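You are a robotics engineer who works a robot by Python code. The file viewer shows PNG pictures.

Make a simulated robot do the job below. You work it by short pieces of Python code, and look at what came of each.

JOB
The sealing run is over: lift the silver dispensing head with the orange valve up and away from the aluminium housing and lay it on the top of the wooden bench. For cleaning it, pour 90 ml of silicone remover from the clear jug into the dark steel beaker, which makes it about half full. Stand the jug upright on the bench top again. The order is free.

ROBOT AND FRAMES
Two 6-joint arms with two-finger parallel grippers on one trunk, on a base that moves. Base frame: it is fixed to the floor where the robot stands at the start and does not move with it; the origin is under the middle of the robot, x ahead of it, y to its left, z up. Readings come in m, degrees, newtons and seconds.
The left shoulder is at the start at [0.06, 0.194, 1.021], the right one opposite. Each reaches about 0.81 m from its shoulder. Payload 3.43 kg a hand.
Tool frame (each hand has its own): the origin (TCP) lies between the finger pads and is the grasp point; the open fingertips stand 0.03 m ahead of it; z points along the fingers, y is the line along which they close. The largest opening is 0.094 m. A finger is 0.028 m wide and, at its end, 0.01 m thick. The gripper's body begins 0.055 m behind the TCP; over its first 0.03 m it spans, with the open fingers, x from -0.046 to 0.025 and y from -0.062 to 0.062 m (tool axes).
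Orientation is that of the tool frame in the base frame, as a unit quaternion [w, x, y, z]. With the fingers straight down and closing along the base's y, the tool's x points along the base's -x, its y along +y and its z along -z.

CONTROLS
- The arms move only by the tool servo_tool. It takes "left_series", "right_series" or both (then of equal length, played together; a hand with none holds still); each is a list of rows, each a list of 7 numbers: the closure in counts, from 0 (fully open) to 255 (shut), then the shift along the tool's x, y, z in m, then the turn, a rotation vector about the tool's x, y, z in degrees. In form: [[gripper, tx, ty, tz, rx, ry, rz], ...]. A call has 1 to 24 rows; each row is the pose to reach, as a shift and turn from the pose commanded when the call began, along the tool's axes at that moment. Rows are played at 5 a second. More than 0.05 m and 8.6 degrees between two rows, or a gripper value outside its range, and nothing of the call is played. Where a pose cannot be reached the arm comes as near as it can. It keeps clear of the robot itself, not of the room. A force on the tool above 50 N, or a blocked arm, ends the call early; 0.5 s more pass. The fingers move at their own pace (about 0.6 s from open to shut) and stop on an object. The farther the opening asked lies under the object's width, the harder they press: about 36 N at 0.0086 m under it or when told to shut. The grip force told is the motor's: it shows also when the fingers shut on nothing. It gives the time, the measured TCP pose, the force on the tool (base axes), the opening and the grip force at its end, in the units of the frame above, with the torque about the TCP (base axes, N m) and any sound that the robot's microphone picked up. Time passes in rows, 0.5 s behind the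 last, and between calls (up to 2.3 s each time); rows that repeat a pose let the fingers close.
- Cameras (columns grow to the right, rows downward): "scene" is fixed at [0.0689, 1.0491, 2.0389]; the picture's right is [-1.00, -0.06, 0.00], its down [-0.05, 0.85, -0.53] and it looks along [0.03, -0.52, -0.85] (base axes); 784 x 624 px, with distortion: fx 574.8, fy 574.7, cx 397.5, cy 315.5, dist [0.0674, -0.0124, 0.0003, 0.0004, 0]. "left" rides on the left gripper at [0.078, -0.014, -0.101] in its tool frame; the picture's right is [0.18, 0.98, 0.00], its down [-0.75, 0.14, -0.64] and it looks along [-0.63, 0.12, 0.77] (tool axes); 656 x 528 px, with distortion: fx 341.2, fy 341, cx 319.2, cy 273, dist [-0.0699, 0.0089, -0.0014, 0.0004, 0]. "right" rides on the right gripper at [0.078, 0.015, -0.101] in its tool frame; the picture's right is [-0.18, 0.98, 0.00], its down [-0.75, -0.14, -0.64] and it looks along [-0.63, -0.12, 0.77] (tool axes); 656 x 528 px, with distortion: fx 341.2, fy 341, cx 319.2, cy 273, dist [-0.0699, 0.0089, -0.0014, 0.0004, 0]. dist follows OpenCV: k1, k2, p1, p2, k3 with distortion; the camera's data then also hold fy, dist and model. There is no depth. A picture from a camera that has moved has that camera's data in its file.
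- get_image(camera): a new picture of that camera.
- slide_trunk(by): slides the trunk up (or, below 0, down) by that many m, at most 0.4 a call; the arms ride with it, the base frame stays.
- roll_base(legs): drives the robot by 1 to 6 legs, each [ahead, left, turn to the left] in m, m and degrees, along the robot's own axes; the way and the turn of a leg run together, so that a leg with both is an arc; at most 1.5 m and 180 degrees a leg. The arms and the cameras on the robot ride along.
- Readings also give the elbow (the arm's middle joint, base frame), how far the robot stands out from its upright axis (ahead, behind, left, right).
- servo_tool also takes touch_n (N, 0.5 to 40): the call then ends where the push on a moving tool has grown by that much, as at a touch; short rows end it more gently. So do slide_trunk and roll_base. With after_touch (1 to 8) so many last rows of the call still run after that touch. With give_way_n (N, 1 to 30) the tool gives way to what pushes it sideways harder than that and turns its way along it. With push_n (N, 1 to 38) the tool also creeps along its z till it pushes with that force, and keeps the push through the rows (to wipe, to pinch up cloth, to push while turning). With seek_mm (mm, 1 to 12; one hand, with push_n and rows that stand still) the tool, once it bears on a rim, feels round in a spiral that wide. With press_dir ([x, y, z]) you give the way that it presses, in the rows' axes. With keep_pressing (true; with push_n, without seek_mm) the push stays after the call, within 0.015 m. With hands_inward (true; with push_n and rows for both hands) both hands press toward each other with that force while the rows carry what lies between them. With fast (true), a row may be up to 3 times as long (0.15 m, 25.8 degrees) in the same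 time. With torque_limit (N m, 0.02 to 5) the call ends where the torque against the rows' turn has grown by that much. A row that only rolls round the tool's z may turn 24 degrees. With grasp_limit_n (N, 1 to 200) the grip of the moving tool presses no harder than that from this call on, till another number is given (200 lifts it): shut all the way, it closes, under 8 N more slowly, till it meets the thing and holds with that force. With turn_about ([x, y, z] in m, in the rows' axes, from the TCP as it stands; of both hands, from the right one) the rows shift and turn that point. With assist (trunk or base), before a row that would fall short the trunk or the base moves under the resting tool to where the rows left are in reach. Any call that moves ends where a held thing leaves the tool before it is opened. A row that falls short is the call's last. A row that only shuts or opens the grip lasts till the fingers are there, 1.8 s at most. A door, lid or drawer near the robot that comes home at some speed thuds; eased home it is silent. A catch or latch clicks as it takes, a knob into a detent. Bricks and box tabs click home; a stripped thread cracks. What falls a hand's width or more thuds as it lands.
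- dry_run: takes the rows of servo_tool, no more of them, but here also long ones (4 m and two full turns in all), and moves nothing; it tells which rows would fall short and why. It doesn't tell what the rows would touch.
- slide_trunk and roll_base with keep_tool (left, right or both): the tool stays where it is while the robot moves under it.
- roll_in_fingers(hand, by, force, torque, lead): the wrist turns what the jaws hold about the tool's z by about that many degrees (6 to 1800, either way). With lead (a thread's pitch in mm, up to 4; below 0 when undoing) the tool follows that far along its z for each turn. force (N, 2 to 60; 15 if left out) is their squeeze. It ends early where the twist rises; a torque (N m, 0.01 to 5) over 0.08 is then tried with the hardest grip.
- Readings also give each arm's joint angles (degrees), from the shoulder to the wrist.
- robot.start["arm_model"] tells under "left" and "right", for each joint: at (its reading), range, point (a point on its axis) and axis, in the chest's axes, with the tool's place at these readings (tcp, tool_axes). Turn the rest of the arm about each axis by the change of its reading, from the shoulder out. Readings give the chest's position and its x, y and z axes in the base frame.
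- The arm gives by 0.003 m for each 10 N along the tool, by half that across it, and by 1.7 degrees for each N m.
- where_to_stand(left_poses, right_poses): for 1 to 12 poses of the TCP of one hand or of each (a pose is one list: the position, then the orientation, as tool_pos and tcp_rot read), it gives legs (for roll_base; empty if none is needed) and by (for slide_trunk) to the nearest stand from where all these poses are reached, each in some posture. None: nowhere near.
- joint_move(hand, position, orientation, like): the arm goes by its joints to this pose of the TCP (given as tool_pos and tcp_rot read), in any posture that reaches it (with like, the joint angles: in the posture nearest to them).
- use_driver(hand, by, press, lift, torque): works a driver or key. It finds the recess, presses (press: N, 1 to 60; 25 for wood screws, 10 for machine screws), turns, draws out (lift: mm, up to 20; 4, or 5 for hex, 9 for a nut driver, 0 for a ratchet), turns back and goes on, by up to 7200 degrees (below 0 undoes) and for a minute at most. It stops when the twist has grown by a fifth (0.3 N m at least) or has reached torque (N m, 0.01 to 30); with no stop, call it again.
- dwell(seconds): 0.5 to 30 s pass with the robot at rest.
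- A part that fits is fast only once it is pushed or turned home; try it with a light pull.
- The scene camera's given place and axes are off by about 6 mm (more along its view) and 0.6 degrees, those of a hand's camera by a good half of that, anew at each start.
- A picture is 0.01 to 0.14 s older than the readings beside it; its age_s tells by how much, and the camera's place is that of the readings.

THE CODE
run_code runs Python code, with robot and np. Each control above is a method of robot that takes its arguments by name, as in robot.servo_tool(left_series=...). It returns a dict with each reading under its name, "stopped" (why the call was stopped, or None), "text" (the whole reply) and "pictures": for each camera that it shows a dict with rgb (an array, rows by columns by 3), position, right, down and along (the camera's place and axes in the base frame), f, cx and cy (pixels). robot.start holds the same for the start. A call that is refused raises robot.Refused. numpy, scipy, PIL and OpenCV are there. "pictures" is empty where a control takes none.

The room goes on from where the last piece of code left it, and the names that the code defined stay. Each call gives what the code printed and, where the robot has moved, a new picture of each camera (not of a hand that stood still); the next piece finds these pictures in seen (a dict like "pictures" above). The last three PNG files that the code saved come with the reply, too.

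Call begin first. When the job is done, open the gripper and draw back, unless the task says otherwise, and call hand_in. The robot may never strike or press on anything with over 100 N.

Request:
begin()

```text
The code runs in /workdir/runs/start0.
time_s: 0.0
left_tool_pos: [0.3159, 0.3579, 1.1984]
left_tcp_rot: [0.0, 0.0, 1.0, 0.0]
left_ft_force: [-0.8, -0.9, -0.1]
left_ft_torque: [-0.02, 0.0, -0.01]
left_opening: 0.094
left_gripper_force: 0.1
left_joint angles: [4.9, -8.2, 0.0, 85.7, -20.3, 100.0, -8.9]
left_elbow: [0.0465, 0.3042, 1.3213]
right_tool_pos: [0.4107, -0.2844, 1.2298]
right_tcp_rot: [0.001, 0.001, 1.0, 0.0]
right_ft_force: [-0.7, -0.3, -0.4]
right_ft_torque: [-0.02, 0.02, -0.06]
right_opening: 0.094
right_gripper_force: 0.0
right_joint angles: [-9.3, 11.1, 0.0, 62.6, -20.9, 108.5, 3.1]
right_elbow: [0.1526, -0.2829, 1.3149]
trunk travel left (down, up): [-0.45, 0.14]
robot x, y, heading: [-0.0013, 0.0031, 0.1]
stands out: [0.457, 0.303, 0.419, 0.355]
chest position: [0.0011, 0.0001, 1.0206]
chest axes: [[1.0, 0.0, 0.0001], [0.0, 1.0, 0.0], [-0.0001, 0.0, 1.0]]
at 0 s; pictures: scene, right, left
```

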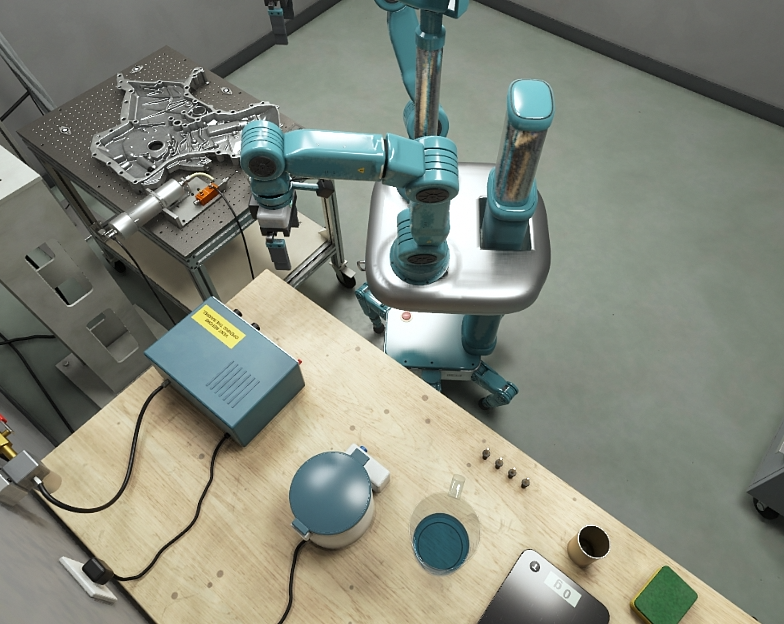

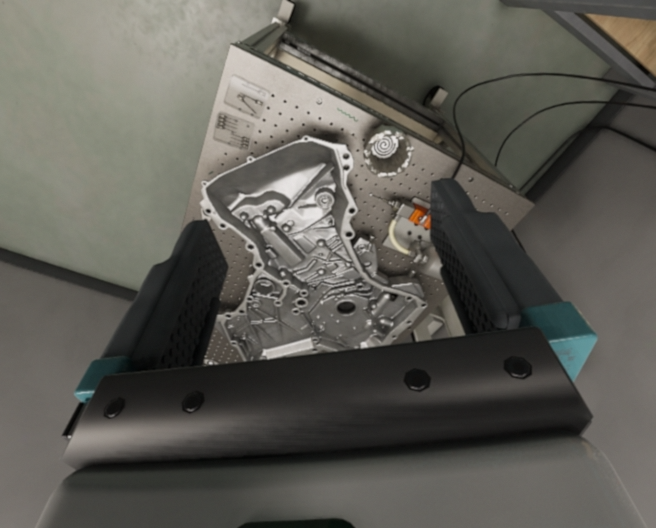

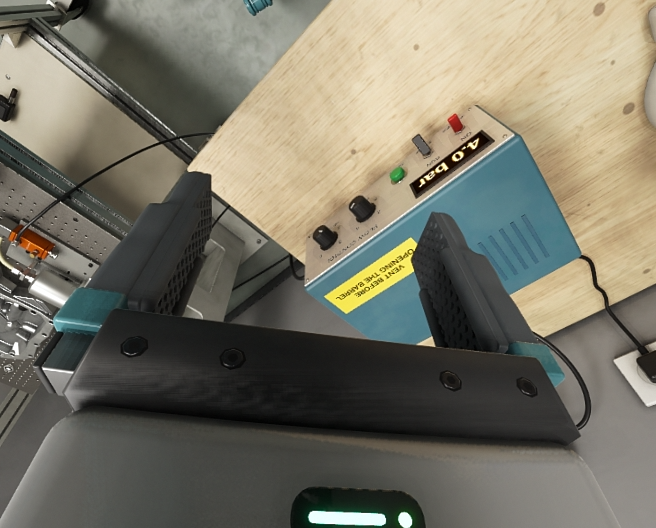

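```python
import numpy as np, cv2
from PIL import Image
print(robot.start.keys())
for k,v in robot.start.items():
    if k not in('pictures','text'): print(k,v)
P=robot.start['pictures']
for c in P: print(c,{k:v for k,v in P[c].items() if k!='rgb'})
def crop(p,box,s,name):
    im=Image.fromarray(p['rgb'] if isinstance(p,dict) else p).crop(box)
    im=im.resize((int(im.width*s),int(im.height*s)),Image.LANCZOS); im.save(name)
crop(P['scene'],(0,40,340,320),3.5,'a.png')
crop(P['scene'],(380,410,740,624),3.5,'b.png')
crop(P['right'],(280,60,560,340),4,'c.png')
```

```text
dict_keys(['stopped', 'text', 'time_s', 'left_tool_pos', 'left_tcp_rot', 'left_ft_force', 'left_ft_torque', 'left_opening', 'left_gripper_force', 'left_joint angles', 'left_elbow', 'right_tool_pos', 'right_tcp_rot', 'right_ft_force', 'right_ft_torque', 'right_opening', 'right_gripper_force', 'right_joint angles', 'right_elbow', 'trunk travel left (down, up)', 'robot x, y, heading', 'stands out', 'chest position', 'chest axes', 'pictures', 'arm_model'])
stopped None
time_s 0.0
left_tool_pos [0.3159, 0.3579, 1.1984]
left_tcp_rot [0.0, 0.0, 1.0, 0.0]
left_ft_force [-0.8, -0.9, -0.1]
left_ft_torque [-0.02, 0.0, -0.01]
left_opening 0.094
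left_gripper_force 0.1
left_joint angles [4.9, -8.2, 0.0, 85.7, -20.3, 100.0, -8.9]
left_elbow [0.0465, 0.3042, 1.3213]
right_tool_pos [0.4107, -0.2844, 1.2298]
right_tcp_rot [0.001, 0.001, 1.0, 0.0]
right_ft_force [-0.7, -0.3, -0.4]
right_ft_torque [-0.02, 0.02, -0.06]
right_opening 0.094
right_gripper_force 0.0
right_joint angles [-9.3, 11.1, 0.0, 62.6, -20.9, 108.5, 3.1]
right_elbow [0.1526, -0.2829, 1.3149]
trunk travel left (down, up) [-0.45, 0.14]
robot x, y, heading [-0.0013, 0.0031, 0.1]
stands out [0.457, 0.303, 0.419, 0.355]
chest position [0.0011, 0.0001, 1.0206]
chest axes [[1.0, 0.0, 0.0001], [0.0, 1.0, 0.0], [-0.0001, 0.0, 1.0]]
arm_model {'left': {'at': [4.89, -8.18, 0.0, 85.72, -20.3, 100.02, -8.88], 'range': [[-129.0, 129.0], [-84.0, 118.0], [0.0, 0.0], [2.0, 147.0], [-164.0, 164.0], [-115.0, 115.0], [-172.0, 172.0]], 'point': [[0.0601, 0.1408, -0.1468], [0.0601, 0.1944, 0.0], [0.0466, 0.2257, 0.0893], [0.0495, 0.3033, 0.3012], [0.1296, 0.3281, 0.3492], [0.3158, 0.3572, 0.3825], [0.3158, 0.3572, 0.3125]], 'axis': [[0.0001, 0.3429, 0.9394], [-0.0852, 0.936, -0.3416], [0.0, 0.0, 0.0], [-0.0852, 0.936, -0.3416], [-0.9729, -0.1521, -0.174], [-0.1544, 0.988, 0.0], [0.0, 0.0, 1.0]], 'slides': [False, False, False, False, False, False, False], 'tcp': [0.3158, 0.3572, 0.1775], 'tool_axes': [[-1.0, -0.0002, 0.0], [-0.0002, 1.0, 0.0], [0.0, 0.0, -1.0]]}, 'right': {'at': [-9.33, 11.06, 0.0, 62.6, -20.92, 108.46, 3.09], 'range': [[-129.0, 129.0], [-84.0, 118.0], [0.0, 0.0], [2.0, 147.0], [-164.0, 164.0], [-115.0, 115.0], [-172.0, 172.0]], 'point': [[0.0601, -0.1408, -0.1468], [0.0601, -0.1944, 0.0], [0.0782, -0.2238, 0.0891], [0.1543, -0.2848, 0.2927], [0.2299, -0.2933, 0.3523], [0.4111, -0.2838, 0.413], [0.4112, -0.2838, 0.343]], 'axis': [[-0.0001, 0.3429, -0.9394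], [-0.1621, 0.9269, 0.3384], [0.0, 0.0, 0.0], [-0.1621, 0.9269, 0.3384], [0.947, 0.0497, 0.3175], [-0.0523, 0.9986, -0.0002], [0.001, -0.0002, -1.0]], 'slides': [False, False, False, False, False, False, False], 'tcp': [0.4113, -0.2838, 0.208], 'tool_axes': [[-1.0, 0.0016, -0.001], [0.0016, 1.0, -0.0002], [0.001, -0.0002, -1.0]]}}
scene {'position': array([0.0689, 1.0491, 2.0389]), 'right': array([-0.9983, -0.0589,  0.    ]), 'down': array([-0.0501,  0.8495, -0.5252]), 'along': array([ 0.0309, -0.5243, -0.851 ]), 'f': 574.8, 'cx': 397.5, 'cy': 315.5, 'fy': 574.7, 'dist': array([ 0.0674, -0.0124,  0.0003,  0.0004,  0.    ]), 'model': 'radial', 'age_s': 0.082}
right {'position': array([ 0.3337, -0.2703,  1.3295]), 'right': array([0.1858, 0.9826, 0.0011]), 'down': array([ 0.7522, -0.1429,  0.6433]), 'along': array([ 0.6322, -0.1187, -0.7656]), 'f': 341.2, 'cx': 319.2, 'cy': 273.0, 'fy': 341.0, 'dist': array([-0.0699,  0.0089, -0.0014,  0.0004,  0.    ]), 'model': 'radial', 'age_s': 0.076}
left {'position': array([0.2376, 0.3436, 1.3001]), 'right': array([-1.844e-01,  9.829e-01,  2.000e-04]), 'down': array([0.7536, 0.1412, 0.642 ]), 'along': array([ 0.631 ,  0.1184, -0.7667]), 'f': 341.2, 'cx': 319.2, 'cy': 273.0, 'fy': 341.0, 'dist': array([-0.0699,  0.0089, -0.0014,  0.0004,  0.    ]), 'model': 'radial', 'age_s': 0.086}
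at 0 s; pictures: a.png, b.png, c.png
```

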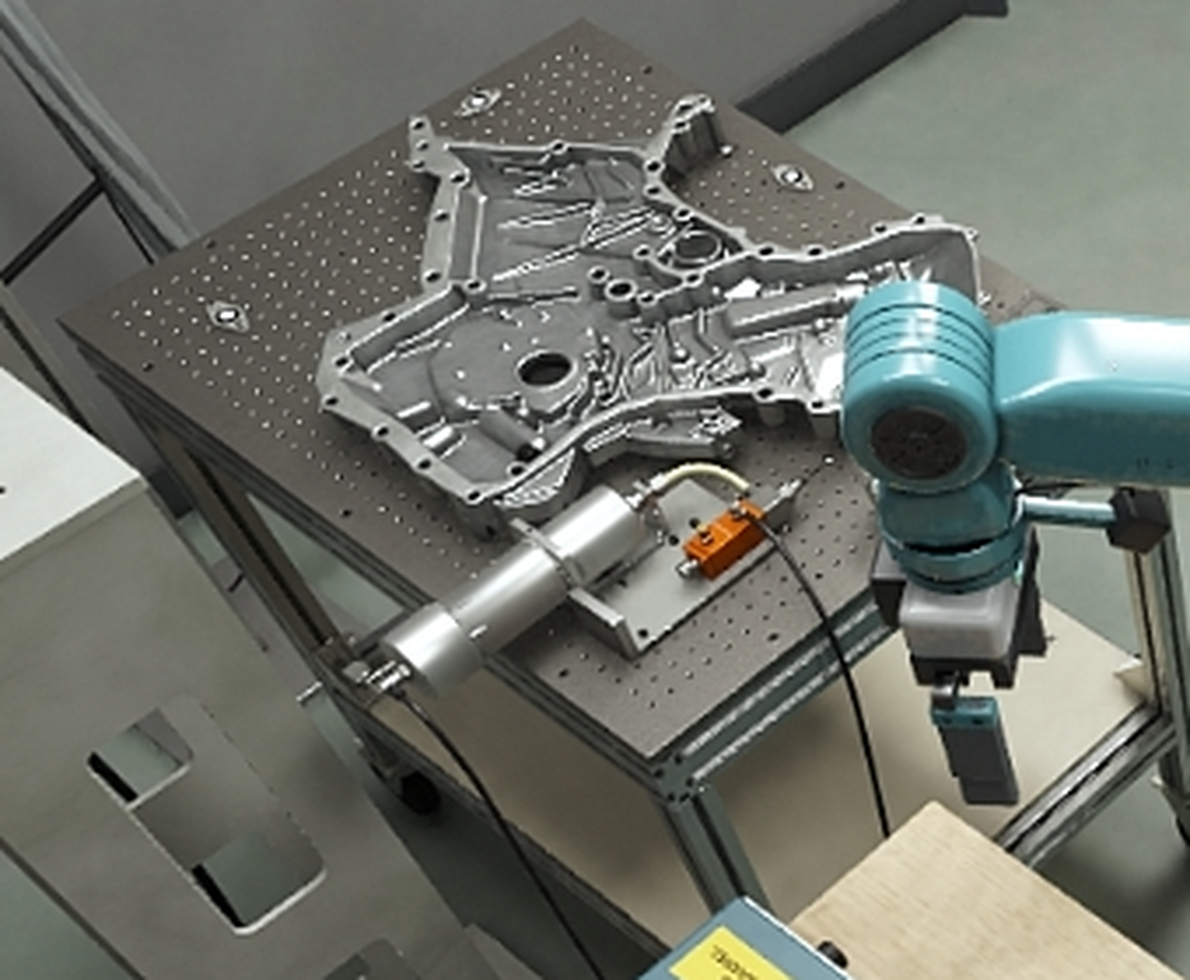

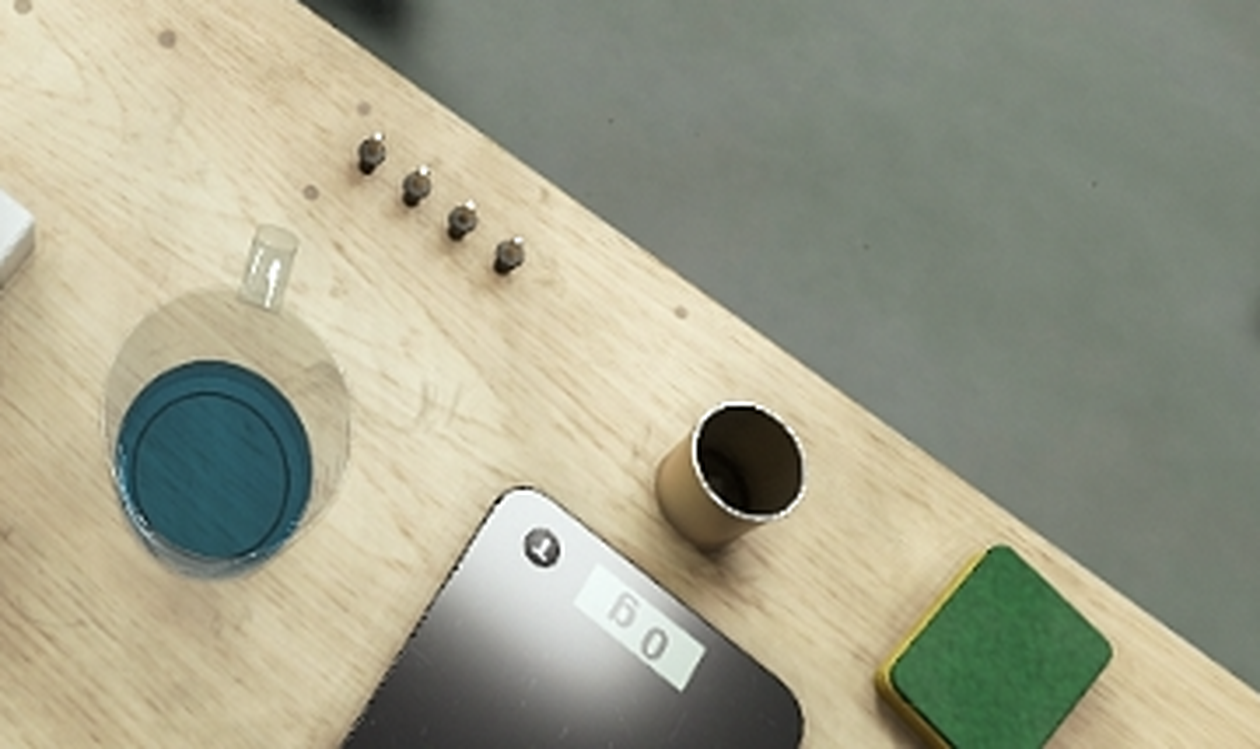

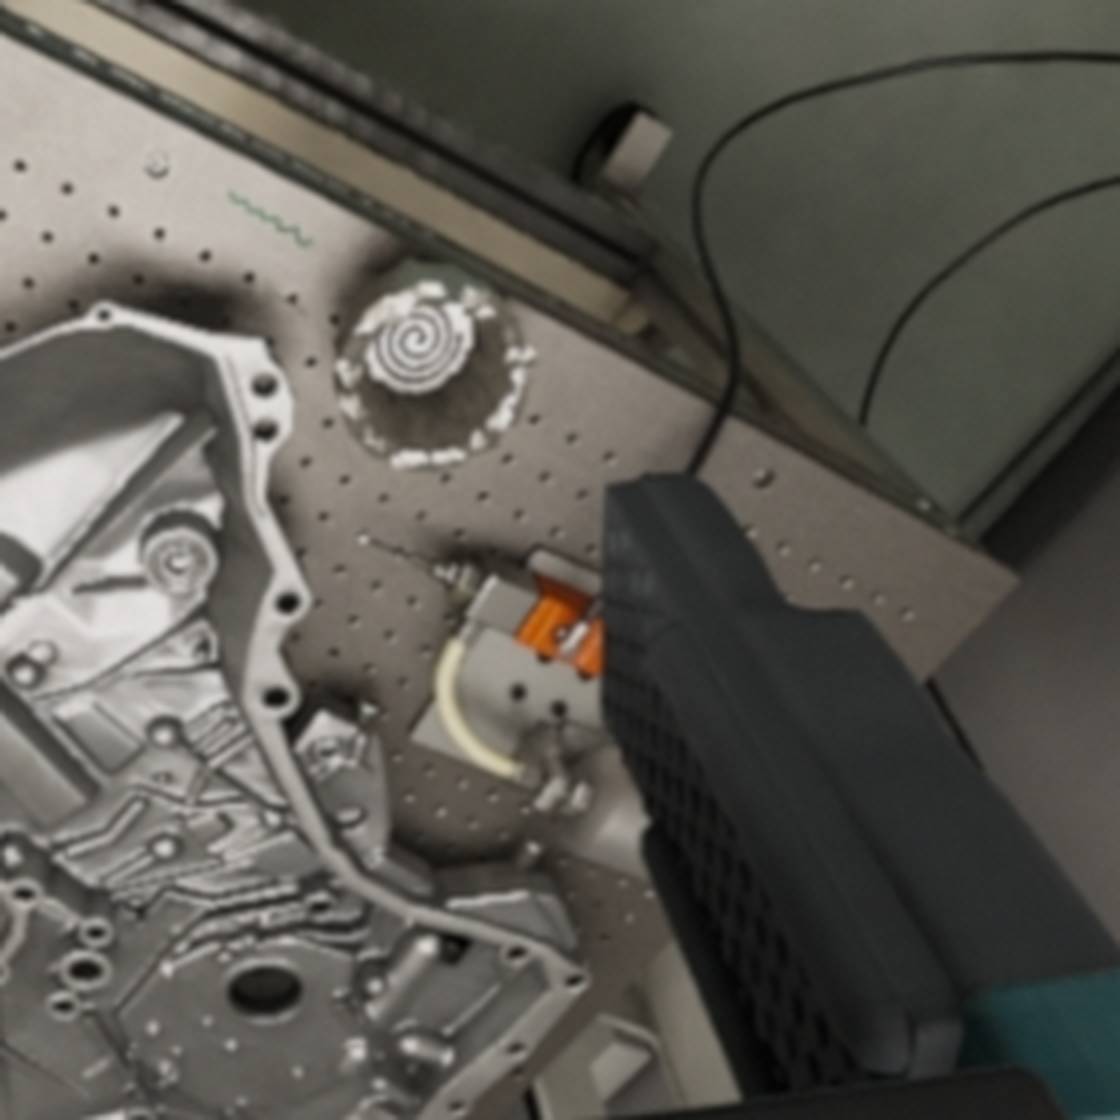

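```python
from scipy.spatial.transform import Rotation as Rot
np.set_printoptions(precision=4,suppress=True,linewidth=150)
def KD(p):
    return np.array([[p['f'],0,p['cx']],[0,p.get('fy',p['f']),p['cy']],[0,0,1.]]),np.array(p['dist'],float)
def ray(p,uv):
    K,D=KD(p)
    n=cv2.undistortPointsIter(np.array([[uv]],float),K,D,None,None,(cv2.TERM_CRITERIA_COUNT|cv2.TERM_CRITERIA_EPS,50,1e-9))[0,0]
    d=n[0]*np.array(p['right'])+n[1]*np.array(p['down'])+np.array(p['along'])
    return np.array(p['position'],float),d/np.linalg.norm(d)
def onz(p,uv,z):
    o,d=ray(p,uv); return o+d*(z-o[2])/d[2]
def tri(*obs):
    A=np.zeros((3,3));b=np.zeros(3);rs=[]
    for p,uv in obs:
        o,d=ray(p,uv);M=np.eye(3)-np.outer(d,d);A+=M;b+=M@o;rs.append((o,M))
    x=np.linalg.solve(A,b)
    return x,[round(float(np.linalg.norm(M@(x-o))),4) for o,M in rs]
def proj(p,X):
    X=np.atleast_2d(np.array(X,float));K,D=KD(p)
    R=np.array([p['right'],p['down'],p['along']])
    c=(X-np.array(p['position']))@R.T
    return cv2.projectPoints(c,np.zeros(3),np.zeros(3),K,D)[0][:,0]
S0,R0,L0=P['scene'],P['right'],P['left']
print('big hole',tri((S0,(156,146)),(R0,(346,307))))
print('cart corner',tri((S0,(186,256)),(R0,(535,204))))
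print('bench corner',tri((S0,(267,269)),(L0,(187,168))))
print('orange',tri((S0,(206,193)),(L0,(33,243))))
print('orange',tri((S0,(206,193)),(R0,(422,218))))
print('red switch',tri((S0,(300,361)),(L0,(455,122))))
print('box corner',tri((S0,(300,366)),(L0,(520,135))))
print('knot',tri((S0,(357,350)),(L0,(599,9))),tri((S0,(358,402)),(L0,(629,109))))
print('needle',tri((S0,(237,171.5)),(R0,(370.5,195))))
crop(L0,(0,100,260,400),4,'a.png')
```

```text
big hole (array([ 0.9076, -0.3139,  0.7672]), [0.0036, 0.0036])
cart corner (array([0.7213, 0.0891, 0.7431]), [0.0017, 0.0017])
bench corner (array([0.4517, 0.2002, 0.8552]), [0.0011, 0.0011])
orange (array([ 0.7202, -0.1582,  0.745 ]), [0.0081, 0.0081])
orange (array([ 0.7101, -0.1364,  0.7553]), [0.002, 0.002])
red switch (array([0.3104, 0.4984, 0.9401]), [0.0003, 0.0003])
box corner (array([0.297 , 0.5373, 0.9952]), [0.0006, 0.0006])
knot (array([0.1921, 0.5183, 1.0363]), [0.0119, 0.0119]) (array([0.213 , 0.6113, 1.0027]), [0.0416, 0.0416])
needle (array([ 0.6388, -0.2311,  0.7565]), [0.0007, 0.0007])
at 0 s; pictures: a.png
```

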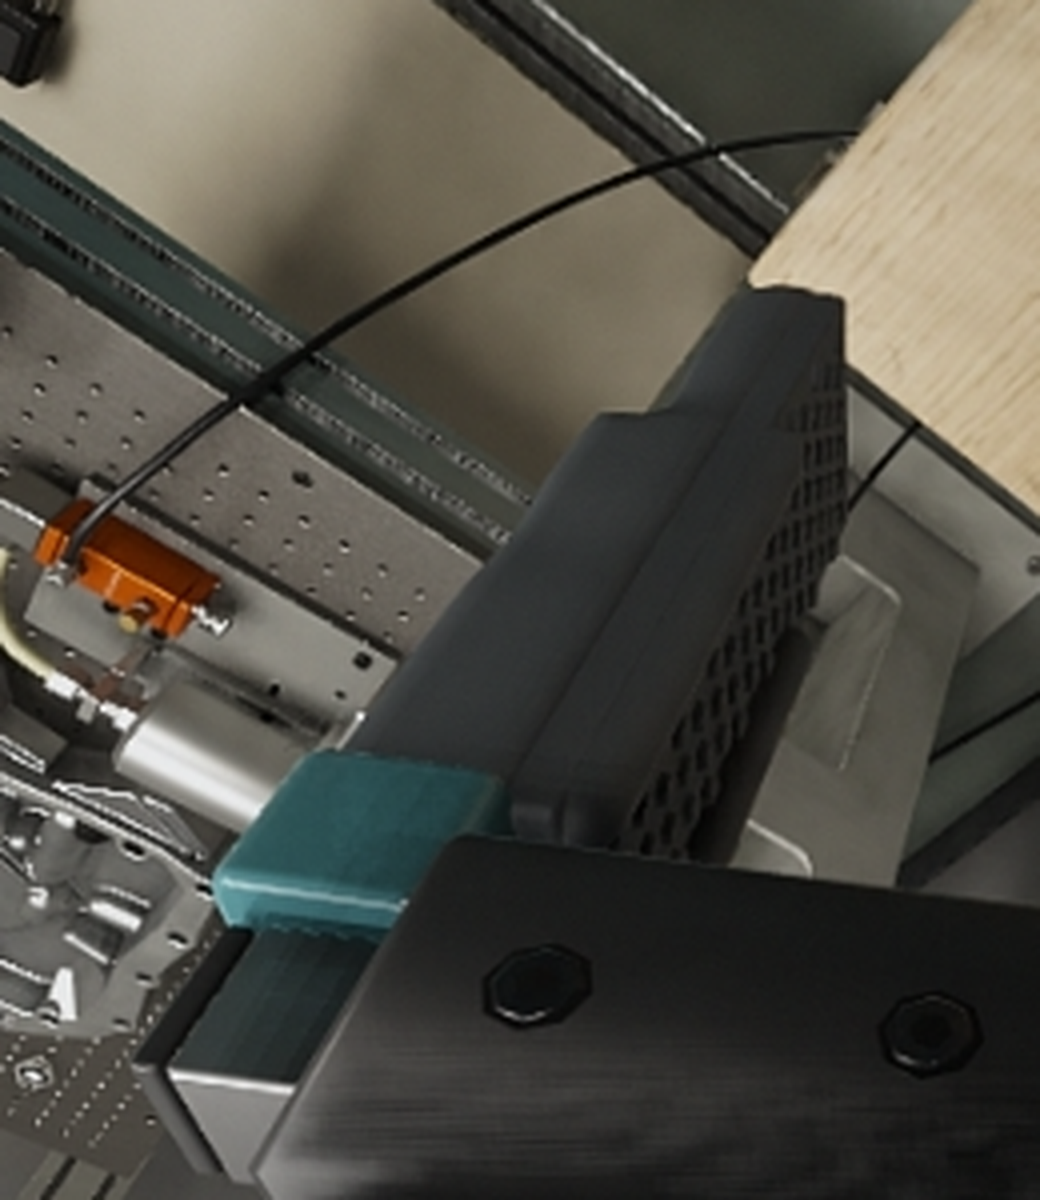

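```python
from PIL import ImageDraw
def ortho(p,z,xr,yr,res,name=None,step=0.1):
    # image: up = +x, left = +y
    xs=np.arange(xr[1],xr[0],-res); ys=np.arange(yr[1],yr[0],-res)
    X,Y=np.meshgrid(xs,ys,indexing='ij')
    pts=np.stack([X.ravel(),Y.ravel(),np.full(X.size,z)],1)
    R=np.array([p['right'],p['down'],p['along']]);c=(pts-np.array(p['position']))@R.T
    K,D=KD(p);x=c[:,0]/c[:,2];y=c[:,1]/c[:,2];r2=x*x+y*y
    rad=1+D[0]*r2+D[1]*r2*r2
    xd=x*rad+2*D[2]*x*y+D[3]*(r2+2*x*x);yd=y*rad+D[2]*(r2+2*y*y)+2*D[3]*x*y
    u=K[0,0]*xd+K[0,2];v=K[1,1]*yd+K[1,2];bad=(c[:,2]<=0)|(r2>2.5);u[bad]=-10
    im=cv2.remap(np.ascontiguousarray(p['rgb']),u.reshape(X.shape).astype('f4'),v.reshape(X.shape).astype('f4'),cv2.INTER_CUBIC)
    im=Image.fromarray(im);d=ImageDraw.Draw(im,'RGBA')
    if step:
      for gx in np.arange(np.ceil(xr[0]/step)*step,xr[1],step):
        r=(xr[1]-gx)/res;d.line([(0,r),(im.width,r)],fill=(255,0,0,90));d.text((2,r),'x%.2f'%gx,fill=(255,255,0))
      for gy in np.arange(np.ceil(yr[0]/step)*step,yr[1],step):
        cc=(yr[1]-gy)/res;d.line([(cc,0),(cc,im.height)],fill=(255,0,0,90));d.text((cc,2),'y%.2f'%gy,fill=(255,255,0))
    if name: im.save(name)
    return im
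ortho(S0,0.855,(-0.8,1.3),(-0.7,1.2),0.0018,'a.png')
ortho(S0,0.77,(0.4,1.2),(-0.5,0.3),0.0008,'b.png')
ortho(S0,0.0,(-1.5,1.5),(-1.8,1.2),0.003,'c.png',step=0.2)
```

```text
at 0 s; pictures: a.png, b.png, c.png
```

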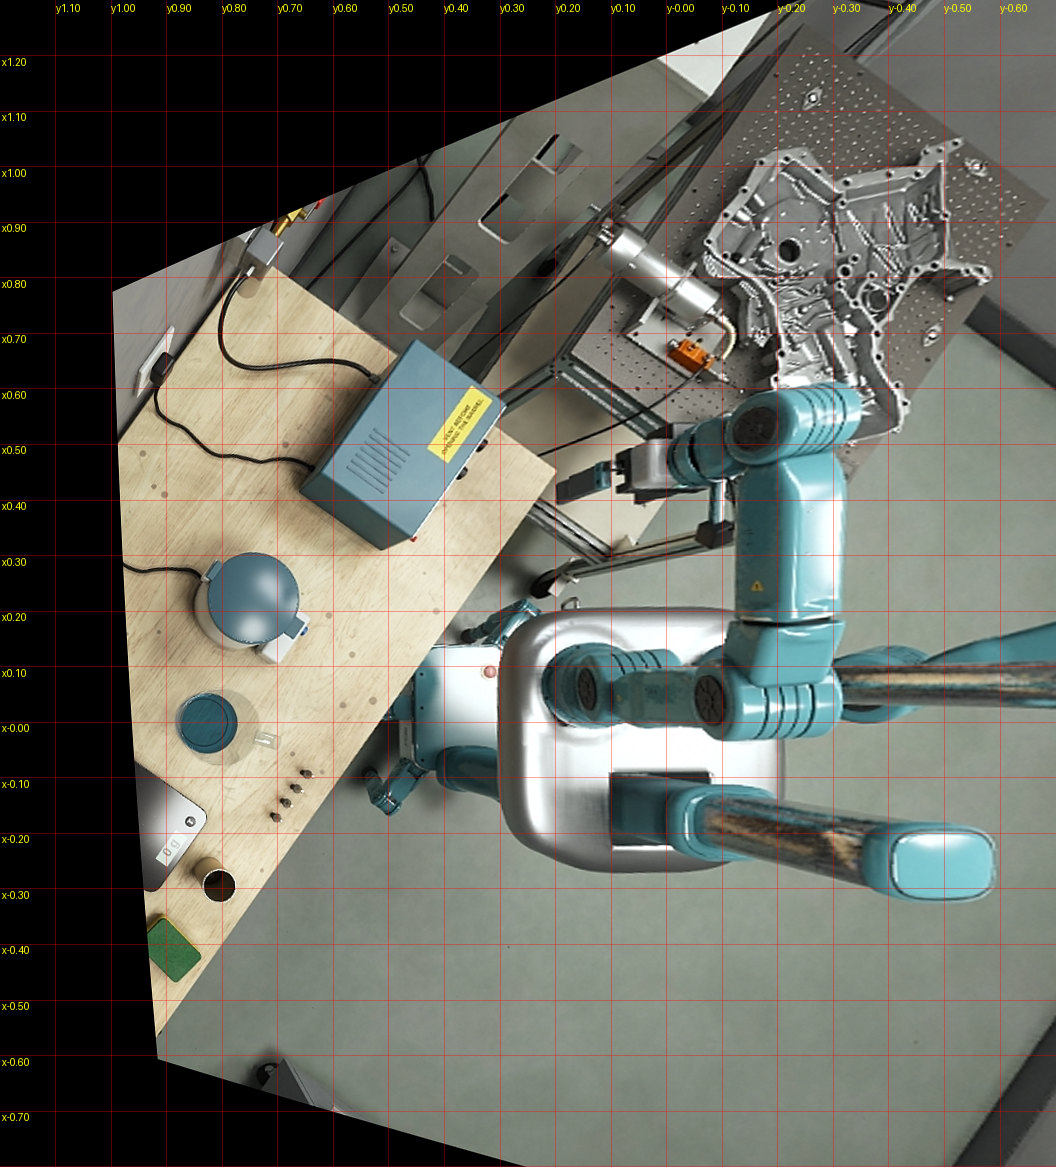

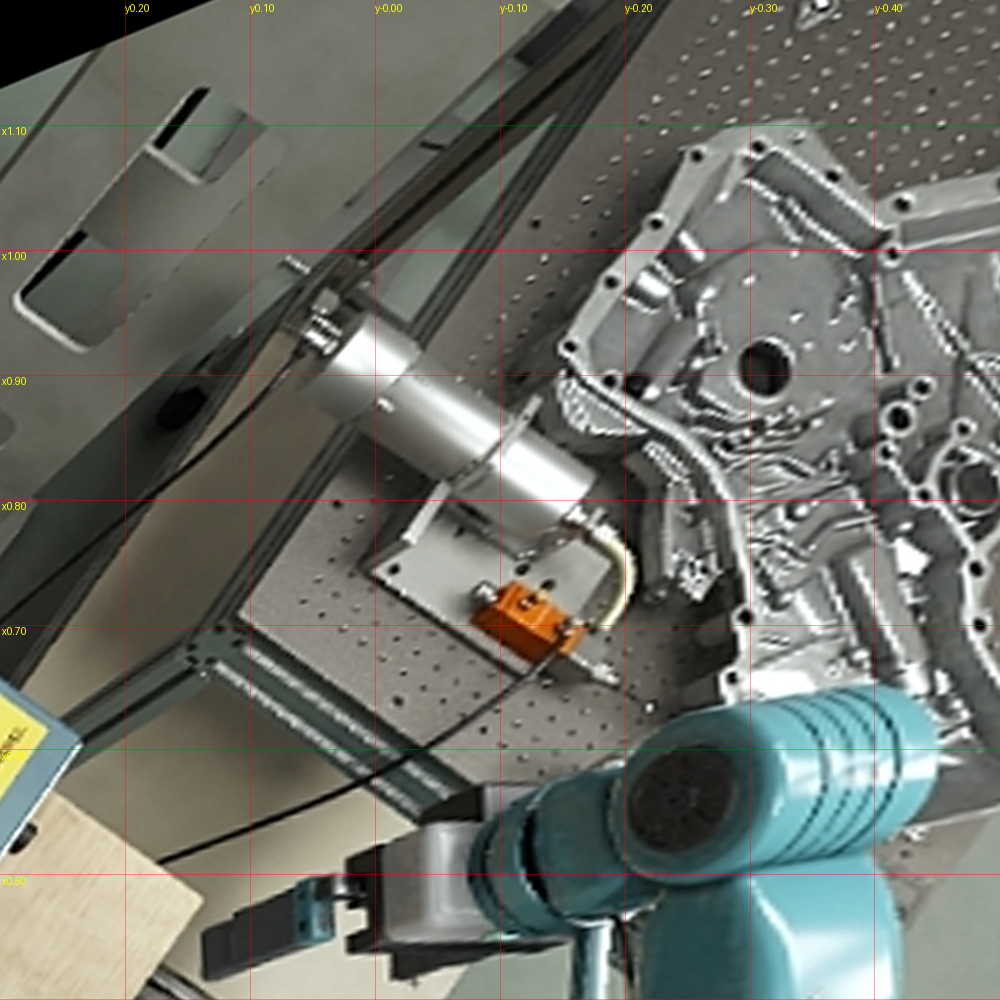

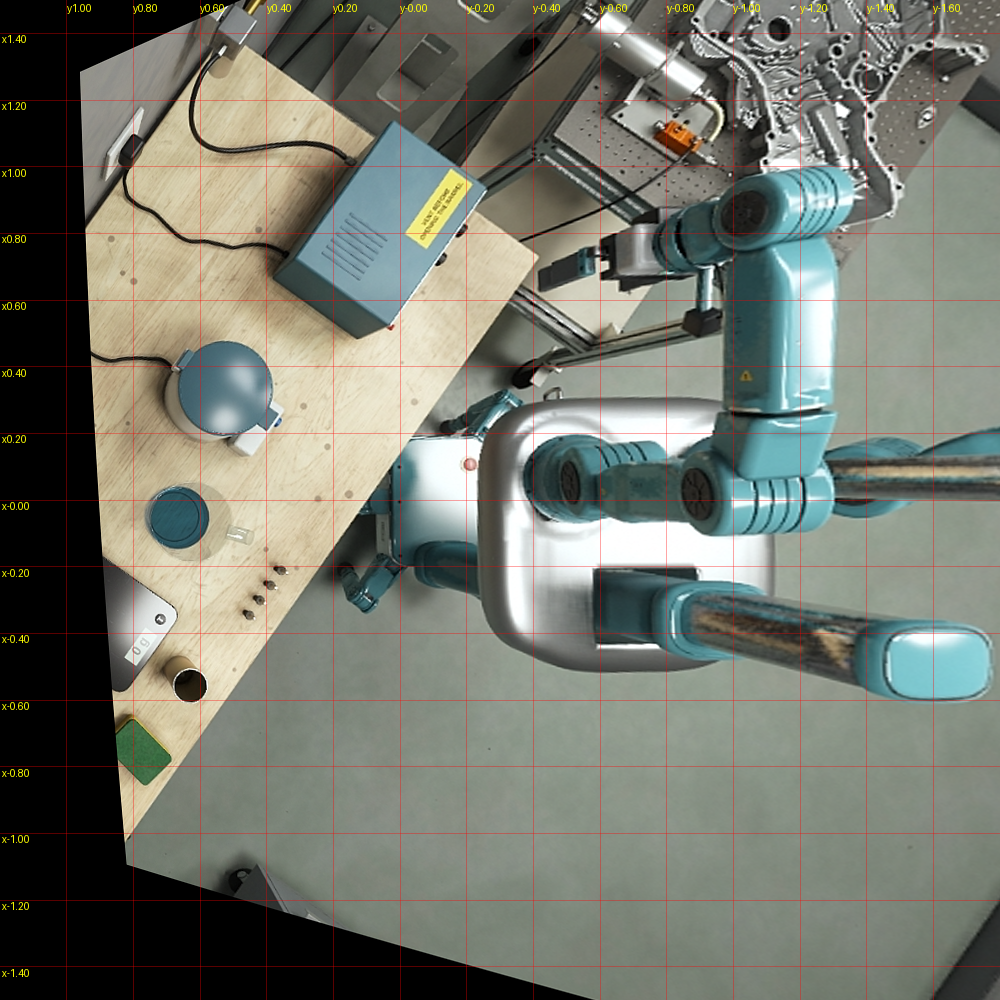

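```python
ST=dict(robot.start)
def upd(r):
    for k,v in r.items():
        if k not in('pictures',): ST[k]=v
    return r
def q2R(q): return Rot.from_quat([q[1],q[2],q[3],q[0]]).as_matrix()
def R2q(R):
    q=Rot.from_matrix(R).as_quat(); return [float(q[3]),float(q[0]),float(q[1]),float(q[2])]
def pose(h): return np.array(ST[h+'_tool_pos'],float),q2R(ST[h+'_tcp_rot'])
def Rz(a): return Rot.from_euler('z',a,degrees=True).as_matrix()
def Rax(ax,a): ax=np.array(ax,float); return Rot.from_rotvec(ax/np.linalg.norm(ax)*np.radians(a)).as_matrix()
def ori(yaw,tilt=0,roll=0):
    # yaw: heading that the camera looks to; tilt: 0 fingers down, 90 fingers level along heading
    R=np.array([[-1,0,0],[0,1,0],[0,0,-1.]])
    return Rz(yaw)@Rax([0,1,0],-tilt)@R@Rz(roll)
GR={'left':0,'right':0}
def mkrow(p0,R0_,p,R,g):
    return [float(g)]+[float(x) for x in R0_.T@(p-p0)]+[float(x) for x in np.degrees(Rot.from_matrix(R0_.T@R).as_rotvec())]
def path(p0,Ra,p,R,step=0.035,ast=7):
    rv=Rot.from_matrix(Ra.T@R).as_rotvec()
    n=max(1,int(np.ceil(max(np.linalg.norm(p-p0)/step,np.degrees(np.linalg.norm(rv))/ast))))
    return [(p0+(p-p0)*i/n,Ra@Rot.from_rotvec(rv*i/n).as_matrix()) for i in range(1,n+1)]
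def brief(r,h=None):
    for hh in ([h] if h else ['left','right']):
        print(hh,'pos',r.get(hh+'_tool_pos'),'q',r.get(hh+'_tcp_rot'),'F',r.get(hh+'_ft_force'),'T',r.get(hh+'_ft_torque'),'open',r.get(hh+'_opening'),'gf',r.get(hh+'_gripper_force'),'J',r.get(hh+'_joint angles'))
    print('  t',r.get('time_s'),'stopped',r.get('stopped'),'|',[l for l in r['text'].split('\n') if not l.startswith(('left_','right_','time_s','chest axes','stands out','trunk travel'))])
def move(h,p=None,R=None,g=None,step=0.035,ast=7,quiet=False,**kw):
    p0,Ra=pose(h)
    p=p0 if p is None else np.array(p,float); R=Ra if R is None else R
    if g is not None: GR[h]=g
    pts=path(p0,Ra,p,R,step,ast)
    while pts:
        p0,Ra=pose(h); ch,pts=pts[:24],pts[24:]
        r=upd(robot.servo_tool(**{h+'_series':[mkrow(p0,Ra,a,b,GR[h]) for a,b in ch]},**kw))
        if r['stopped'] or np.linalg.norm(pose(h)[0]-ch[-1][0])>0.015: break
    if not quiet or r['stopped']: brief(r,h)
    return r
def dry(h,targets):
    p0,Ra=pose(h)
    r=robot.dry_run(**{h+'_series':[mkrow(p0,Ra,np.array(a,float),b,GR[h]) for a,b in targets]})
    print(r['text']); return r
def snap(c):
    return robot.get_image(camera=c)['pictures'][c]
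print(ori(0),R2q(ori(0)),ori(0,90))
dry('left',[([0.55,0.15,1.12],ori(-30,0))])
dry('left',[([0.45,0.25,1.2],ori(0,0)),([0.45,0.25,1.2],ori(60,-20))])
dry('left',[([0.1,0.6,1.2],ori(100,0))])
dry('right',[([0.6,-0.15,1.05],ori(10,0))])
```

```text
[[-1.  0.  0.]
 [ 0.  1.  0.]
 [ 0.  0. -1.]] [0.0, 0.0, 1.0, 0.0] [[-0.  0.  1.]
 [ 0.  1.  0.]
 [-1.  0. -0.]]
every row is in reach
left hand would fall short: row 2 (row 2: joint 5 at its end (1 is at the shoulder); short by 0.003 m and 8.0 degrees; the last pose is in reach with the trunk moved by 0.05 m; with assist the robot looks for a place from which the rows are in reach)
every row is in reach
every row is in reach
at 0 s; pictures: scene
```

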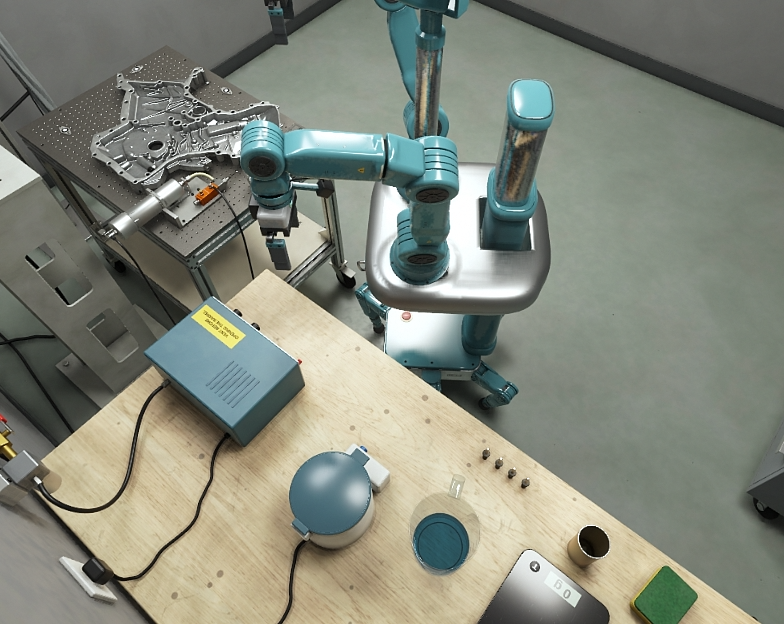

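```python
dry('left',[([0.62,0.10,1.12],ori(-35,15))])
r=move('left',[0.62,0.10,1.12],ori(-35,15))
print(r['text'])
```

```text
every row is in reach
left pos [0.6211, 0.0963, 1.1213] q [0.124, 0.297, 0.946, -0.04] F [0.7, 0.6, -0.1] T [-0.03, 0.02, 0.01] open 0.094 gf 0.0 J [-17.6, 53.0, 0.0, 24.9, -14.3, 93.5, -21.5]
  t 3.0 stopped None | ["left joints allow a turn about the tool's z of: [150.0, -190.0]", 'robot x, y, heading: [-0.0014, 0.0032, 0.1]', 'chest position: [0.0013, 0.0001, 1.0206]']
time_s: 3.0
left_tool_pos: [0.6211, 0.0963, 1.1213]
left_tcp_rot: [0.124, 0.297, 0.946, -0.04]
left_ft_force: [0.7, 0.6, -0.1]
left_ft_torque: [-0.03, 0.02, 0.01]
left_opening: 0.094
left_gripper_force: 0.0
left_joint angles: [-17.6, 53.0, 0.0, 24.9, -14.3, 93.5, -21.5]
left_elbow: [0.3235, 0.1696, 1.2066]
right_tool_pos: [0.4109, -0.2844, 1.2297]
right_tcp_rot: [0.001, 0.001, 1.0, 0.0]
right_ft_force: [0.5, -1.1, 0.0]
right_ft_torque: [-0.05, -0.03, 0.0]
right_opening: 0.094
right_gripper_force: 0.1
right_joint angles: [-9.4, 11.0, 0.0, 62.7, -20.9, 108.4, 3.1]
right_elbow: [0.1526, -0.2829, 1.3149]
left joints allow a turn about the tool's z of: [150.0, -190.0]
trunk travel left (down, up): [-0.45, 0.14]
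robot x, y, heading: [-0.0014, 0.0032, 0.1]
stands out: [0.671, 0.303, 0.355, 0.355]
chest position: [0.0013, 0.0001, 1.0206]
chest axes: [[1.0, 0.0002, -0.0002], [-0.0002, 1.0, 0.0001], [0.0002, -0.0001, 1.0]]
at 3 s; pictures: scene, left
```

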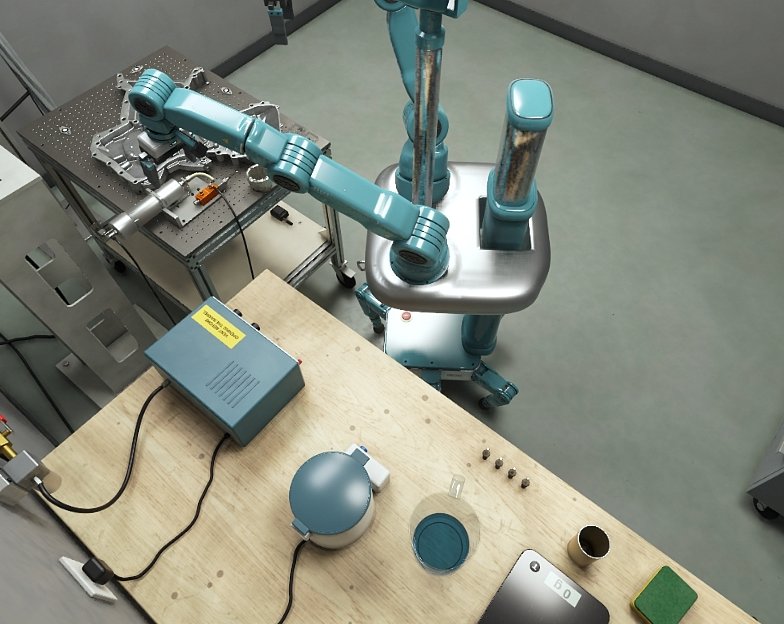

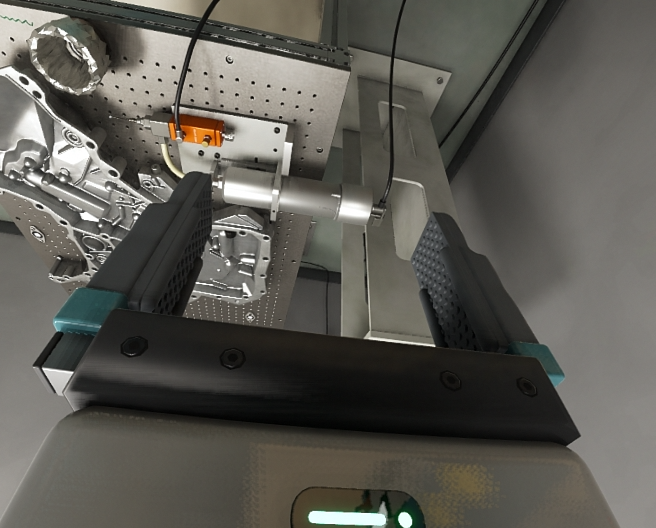

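```python
L1=seen['left'];S1=seen['scene']
crop(L1,(90,70,410,260),4,'a.png')
r=move('left',[0.60,0.15,1.15],ori(10,-12))
L2=snap('left')
crop(L2,(0,0,656,350),2,'b.png')
```

```text
left pos [0.6196, 0.1025, 1.1231] q [0.112, 0.273, 0.955, -0.038] F [0.3, -0.5, -0.4] T [0.0, -0.02, 0.0] open 0.094 gf 0.1 J [-17.6, 58.2, 0.0, 13.1, -15.2, 101.0, -20.1]
  t 3.8 stopped None | ['left hand out of reach, approached as far as the arm can: row 1 (row 1: the arm is stretched; short by 0.004 m and 3.0 degrees)', "left joints allow a turn about the tool's z of: [150.0, -190.0]", 'robot x, y, heading: [-0.0013, 0.0031, 0.1]', 'chest position: [0.0003, 0.0, 1.0197]']
at 4 s; pictures: scene, left, a.png, b.png
```

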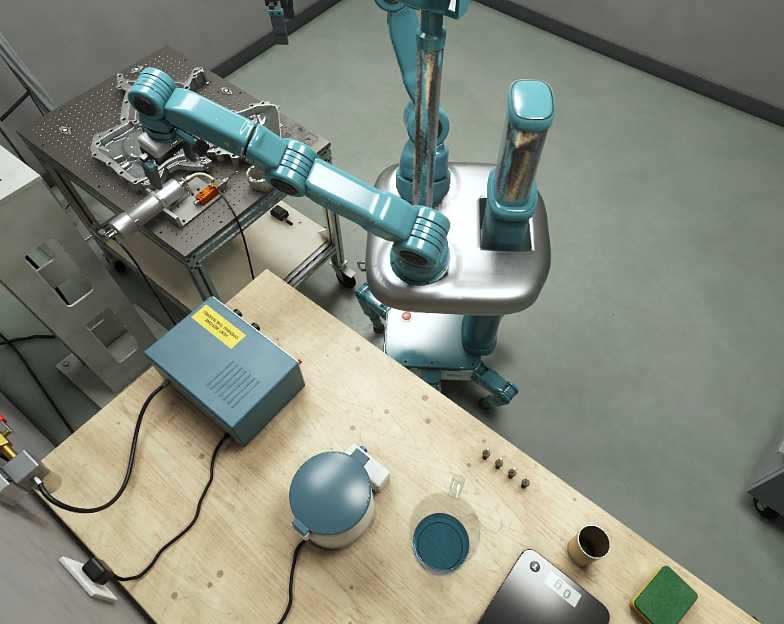

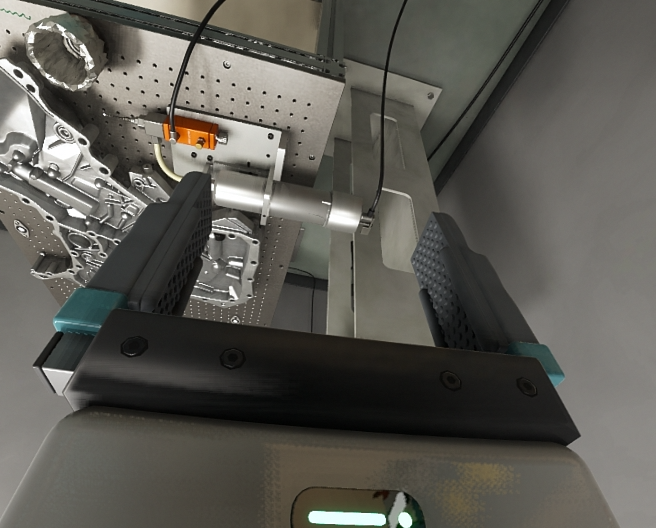

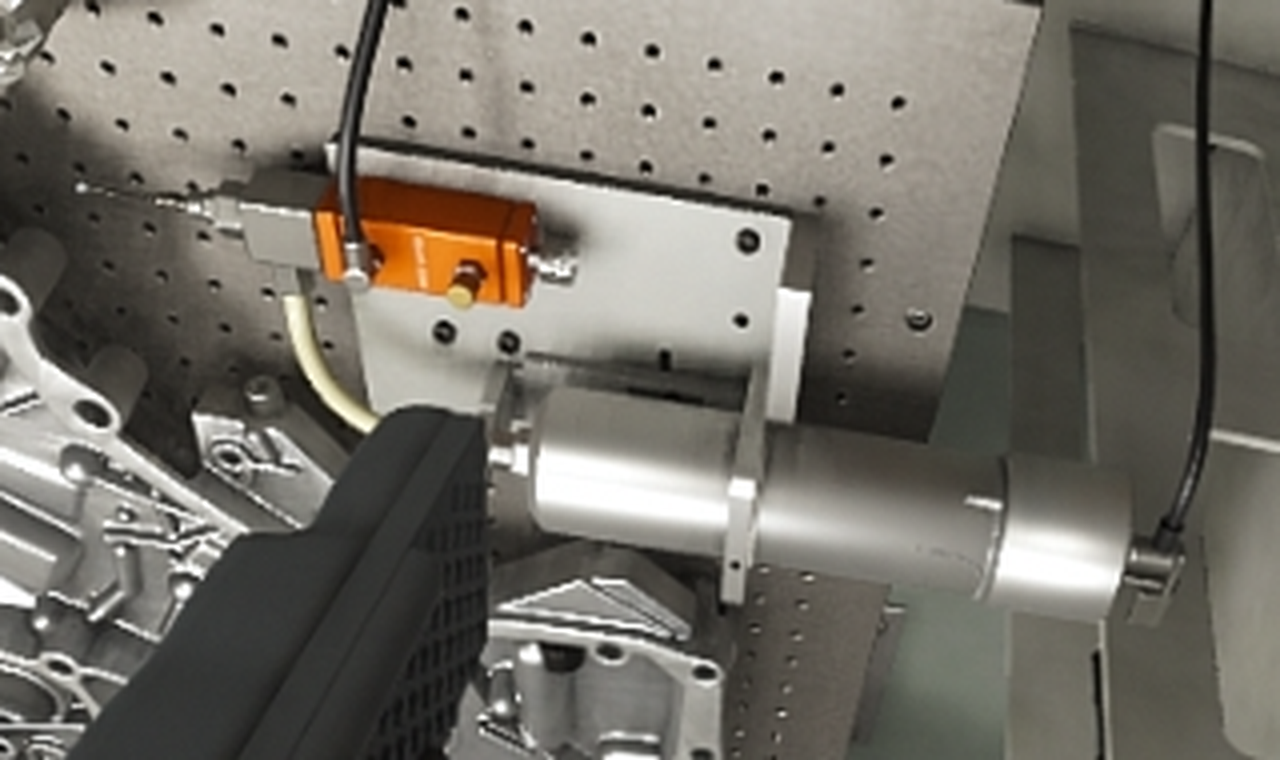

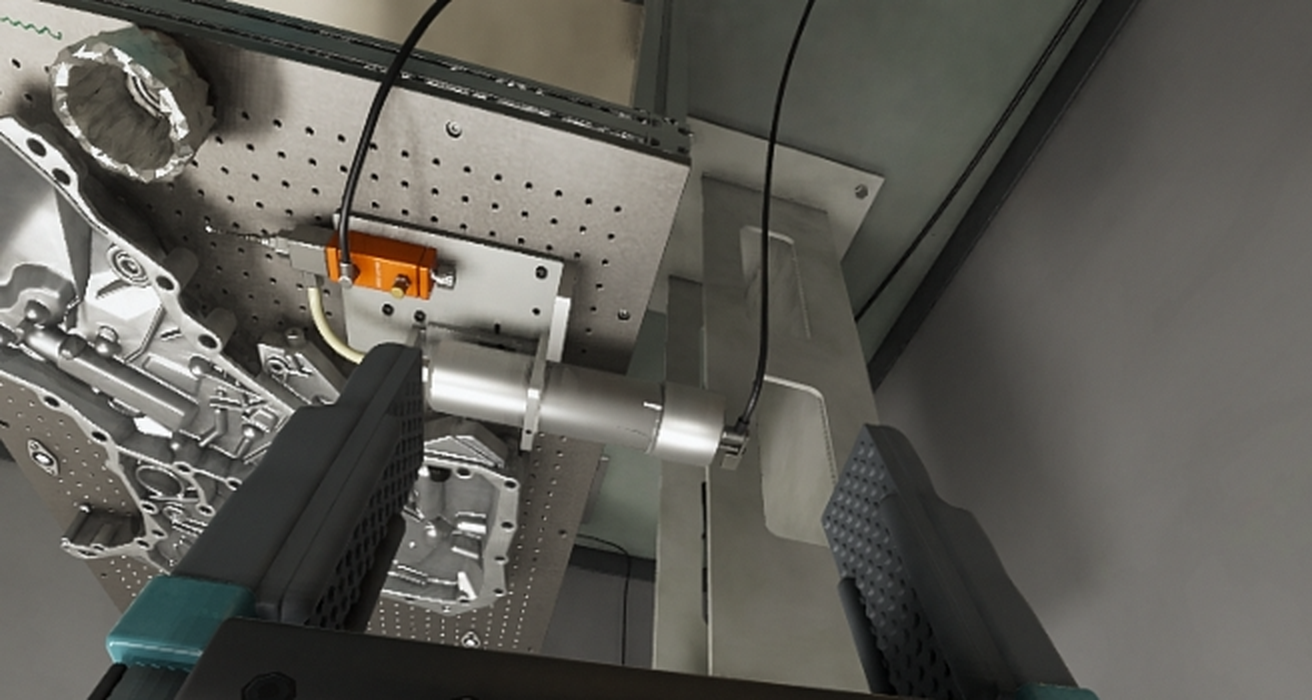

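```python
def cl(u,v,o=(90,70),s=4): return (o[0]+u/s-0.5,o[1]+v/s-0.5)
def cs(u,v): return cl(u,v,(0,40),3.5)
for n,a,b in [('needle',(80,187),(828,460)),('brass',(460,295),(703,527)),('hole',(748,241),(643,633)),('fit',(1172,560),(392,685)),('hole2',(444,331),(695,522)),('hole3',(508,341),(673,540)),('valvefit',(357,280),(735,507)),('cartscrew',(918,318),(551,633))]:
    print(n,tri((L1,cl(*a)),(S0,cs(*b))))
print('cart corner',tri((L1,(350,70)),(S0,cs(650,756)),(R0,(535,204))))
crop(S1,(80,150,320,330),5,'a.png')
r=move('left',[0.55,0.12,1.12],ori(-35,12))
dry('left',[([0.45,0.08,1.12],ori(35,0))])
r=move('left',[0.45,0.08,1.12],ori(35,0))
```

```text
needle (array([ 0.6158, -0.1904,  0.813 ]), [0.0104, 0.0104])
brass (array([ 0.7375, -0.1712,  0.7316]), [0.0062, 0.0062])
hole (array([ 0.7713, -0.0632,  0.7122]), [0.004, 0.004])
fit (array([0.9229, 0.058 , 0.7825]), [0.0038, 0.0038])
hole2 (array([ 0.7745, -0.2292,  0.6751]), [0.0068, 0.0068])
hole3 (array([ 0.7933, -0.2108,  0.6684]), [0.0056, 0.0056])
valvefit (array([ 0.7182, -0.2069,  0.7247]), [0.0083, 0.0083])
cartscrew (array([0.7975, 0.0045, 0.7812]), [0.0122, 0.0122])
cart corner (array([0.7192, 0.0851, 0.7448]), [0.0069, 0.0046, 0.0033])
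left pos [0.5484, 0.1208, 1.1195] q [0.098, 0.299, 0.949, -0.029] F [0.0, 1.1, 0.7] T [-0.04, -0.03, 0.03] open 0.094 gf 0.0 J [-18.2, 31.1, 0.0, 64.3, -15.9, 79.7, -16.4]
  t 5.2 stopped None | ["left joints allow a turn about the tool's z of: [150.0, -180.0]", 'robot x, y, heading: [-0.0013, 0.0031, 0.1]', 'chest position: [0.0007, -0.0008, 1.022]']
every row is in reach
left pos [0.4514, 0.0801, 1.121] q [0.0, -0.301, 0.954, 0.001] F [1.0, 0.3, 0.0] T [-0.01, 0.01, -0.01] open 0.094 gf 0.2 J [-28.4, 24.2, 0.0, 79.1, -17.6, 86.8, 66.0]
  t 7.8 stopped None | ["left joints allow a turn about the tool's z of: [230.0, -100.0]", 'robot x, y, heading: [-0.0013, 0.0031, 0.1]', 'chest position: [0.0004, -0.0006, 1.022]']
at 8 s; pictures: scene, left, a.png
```

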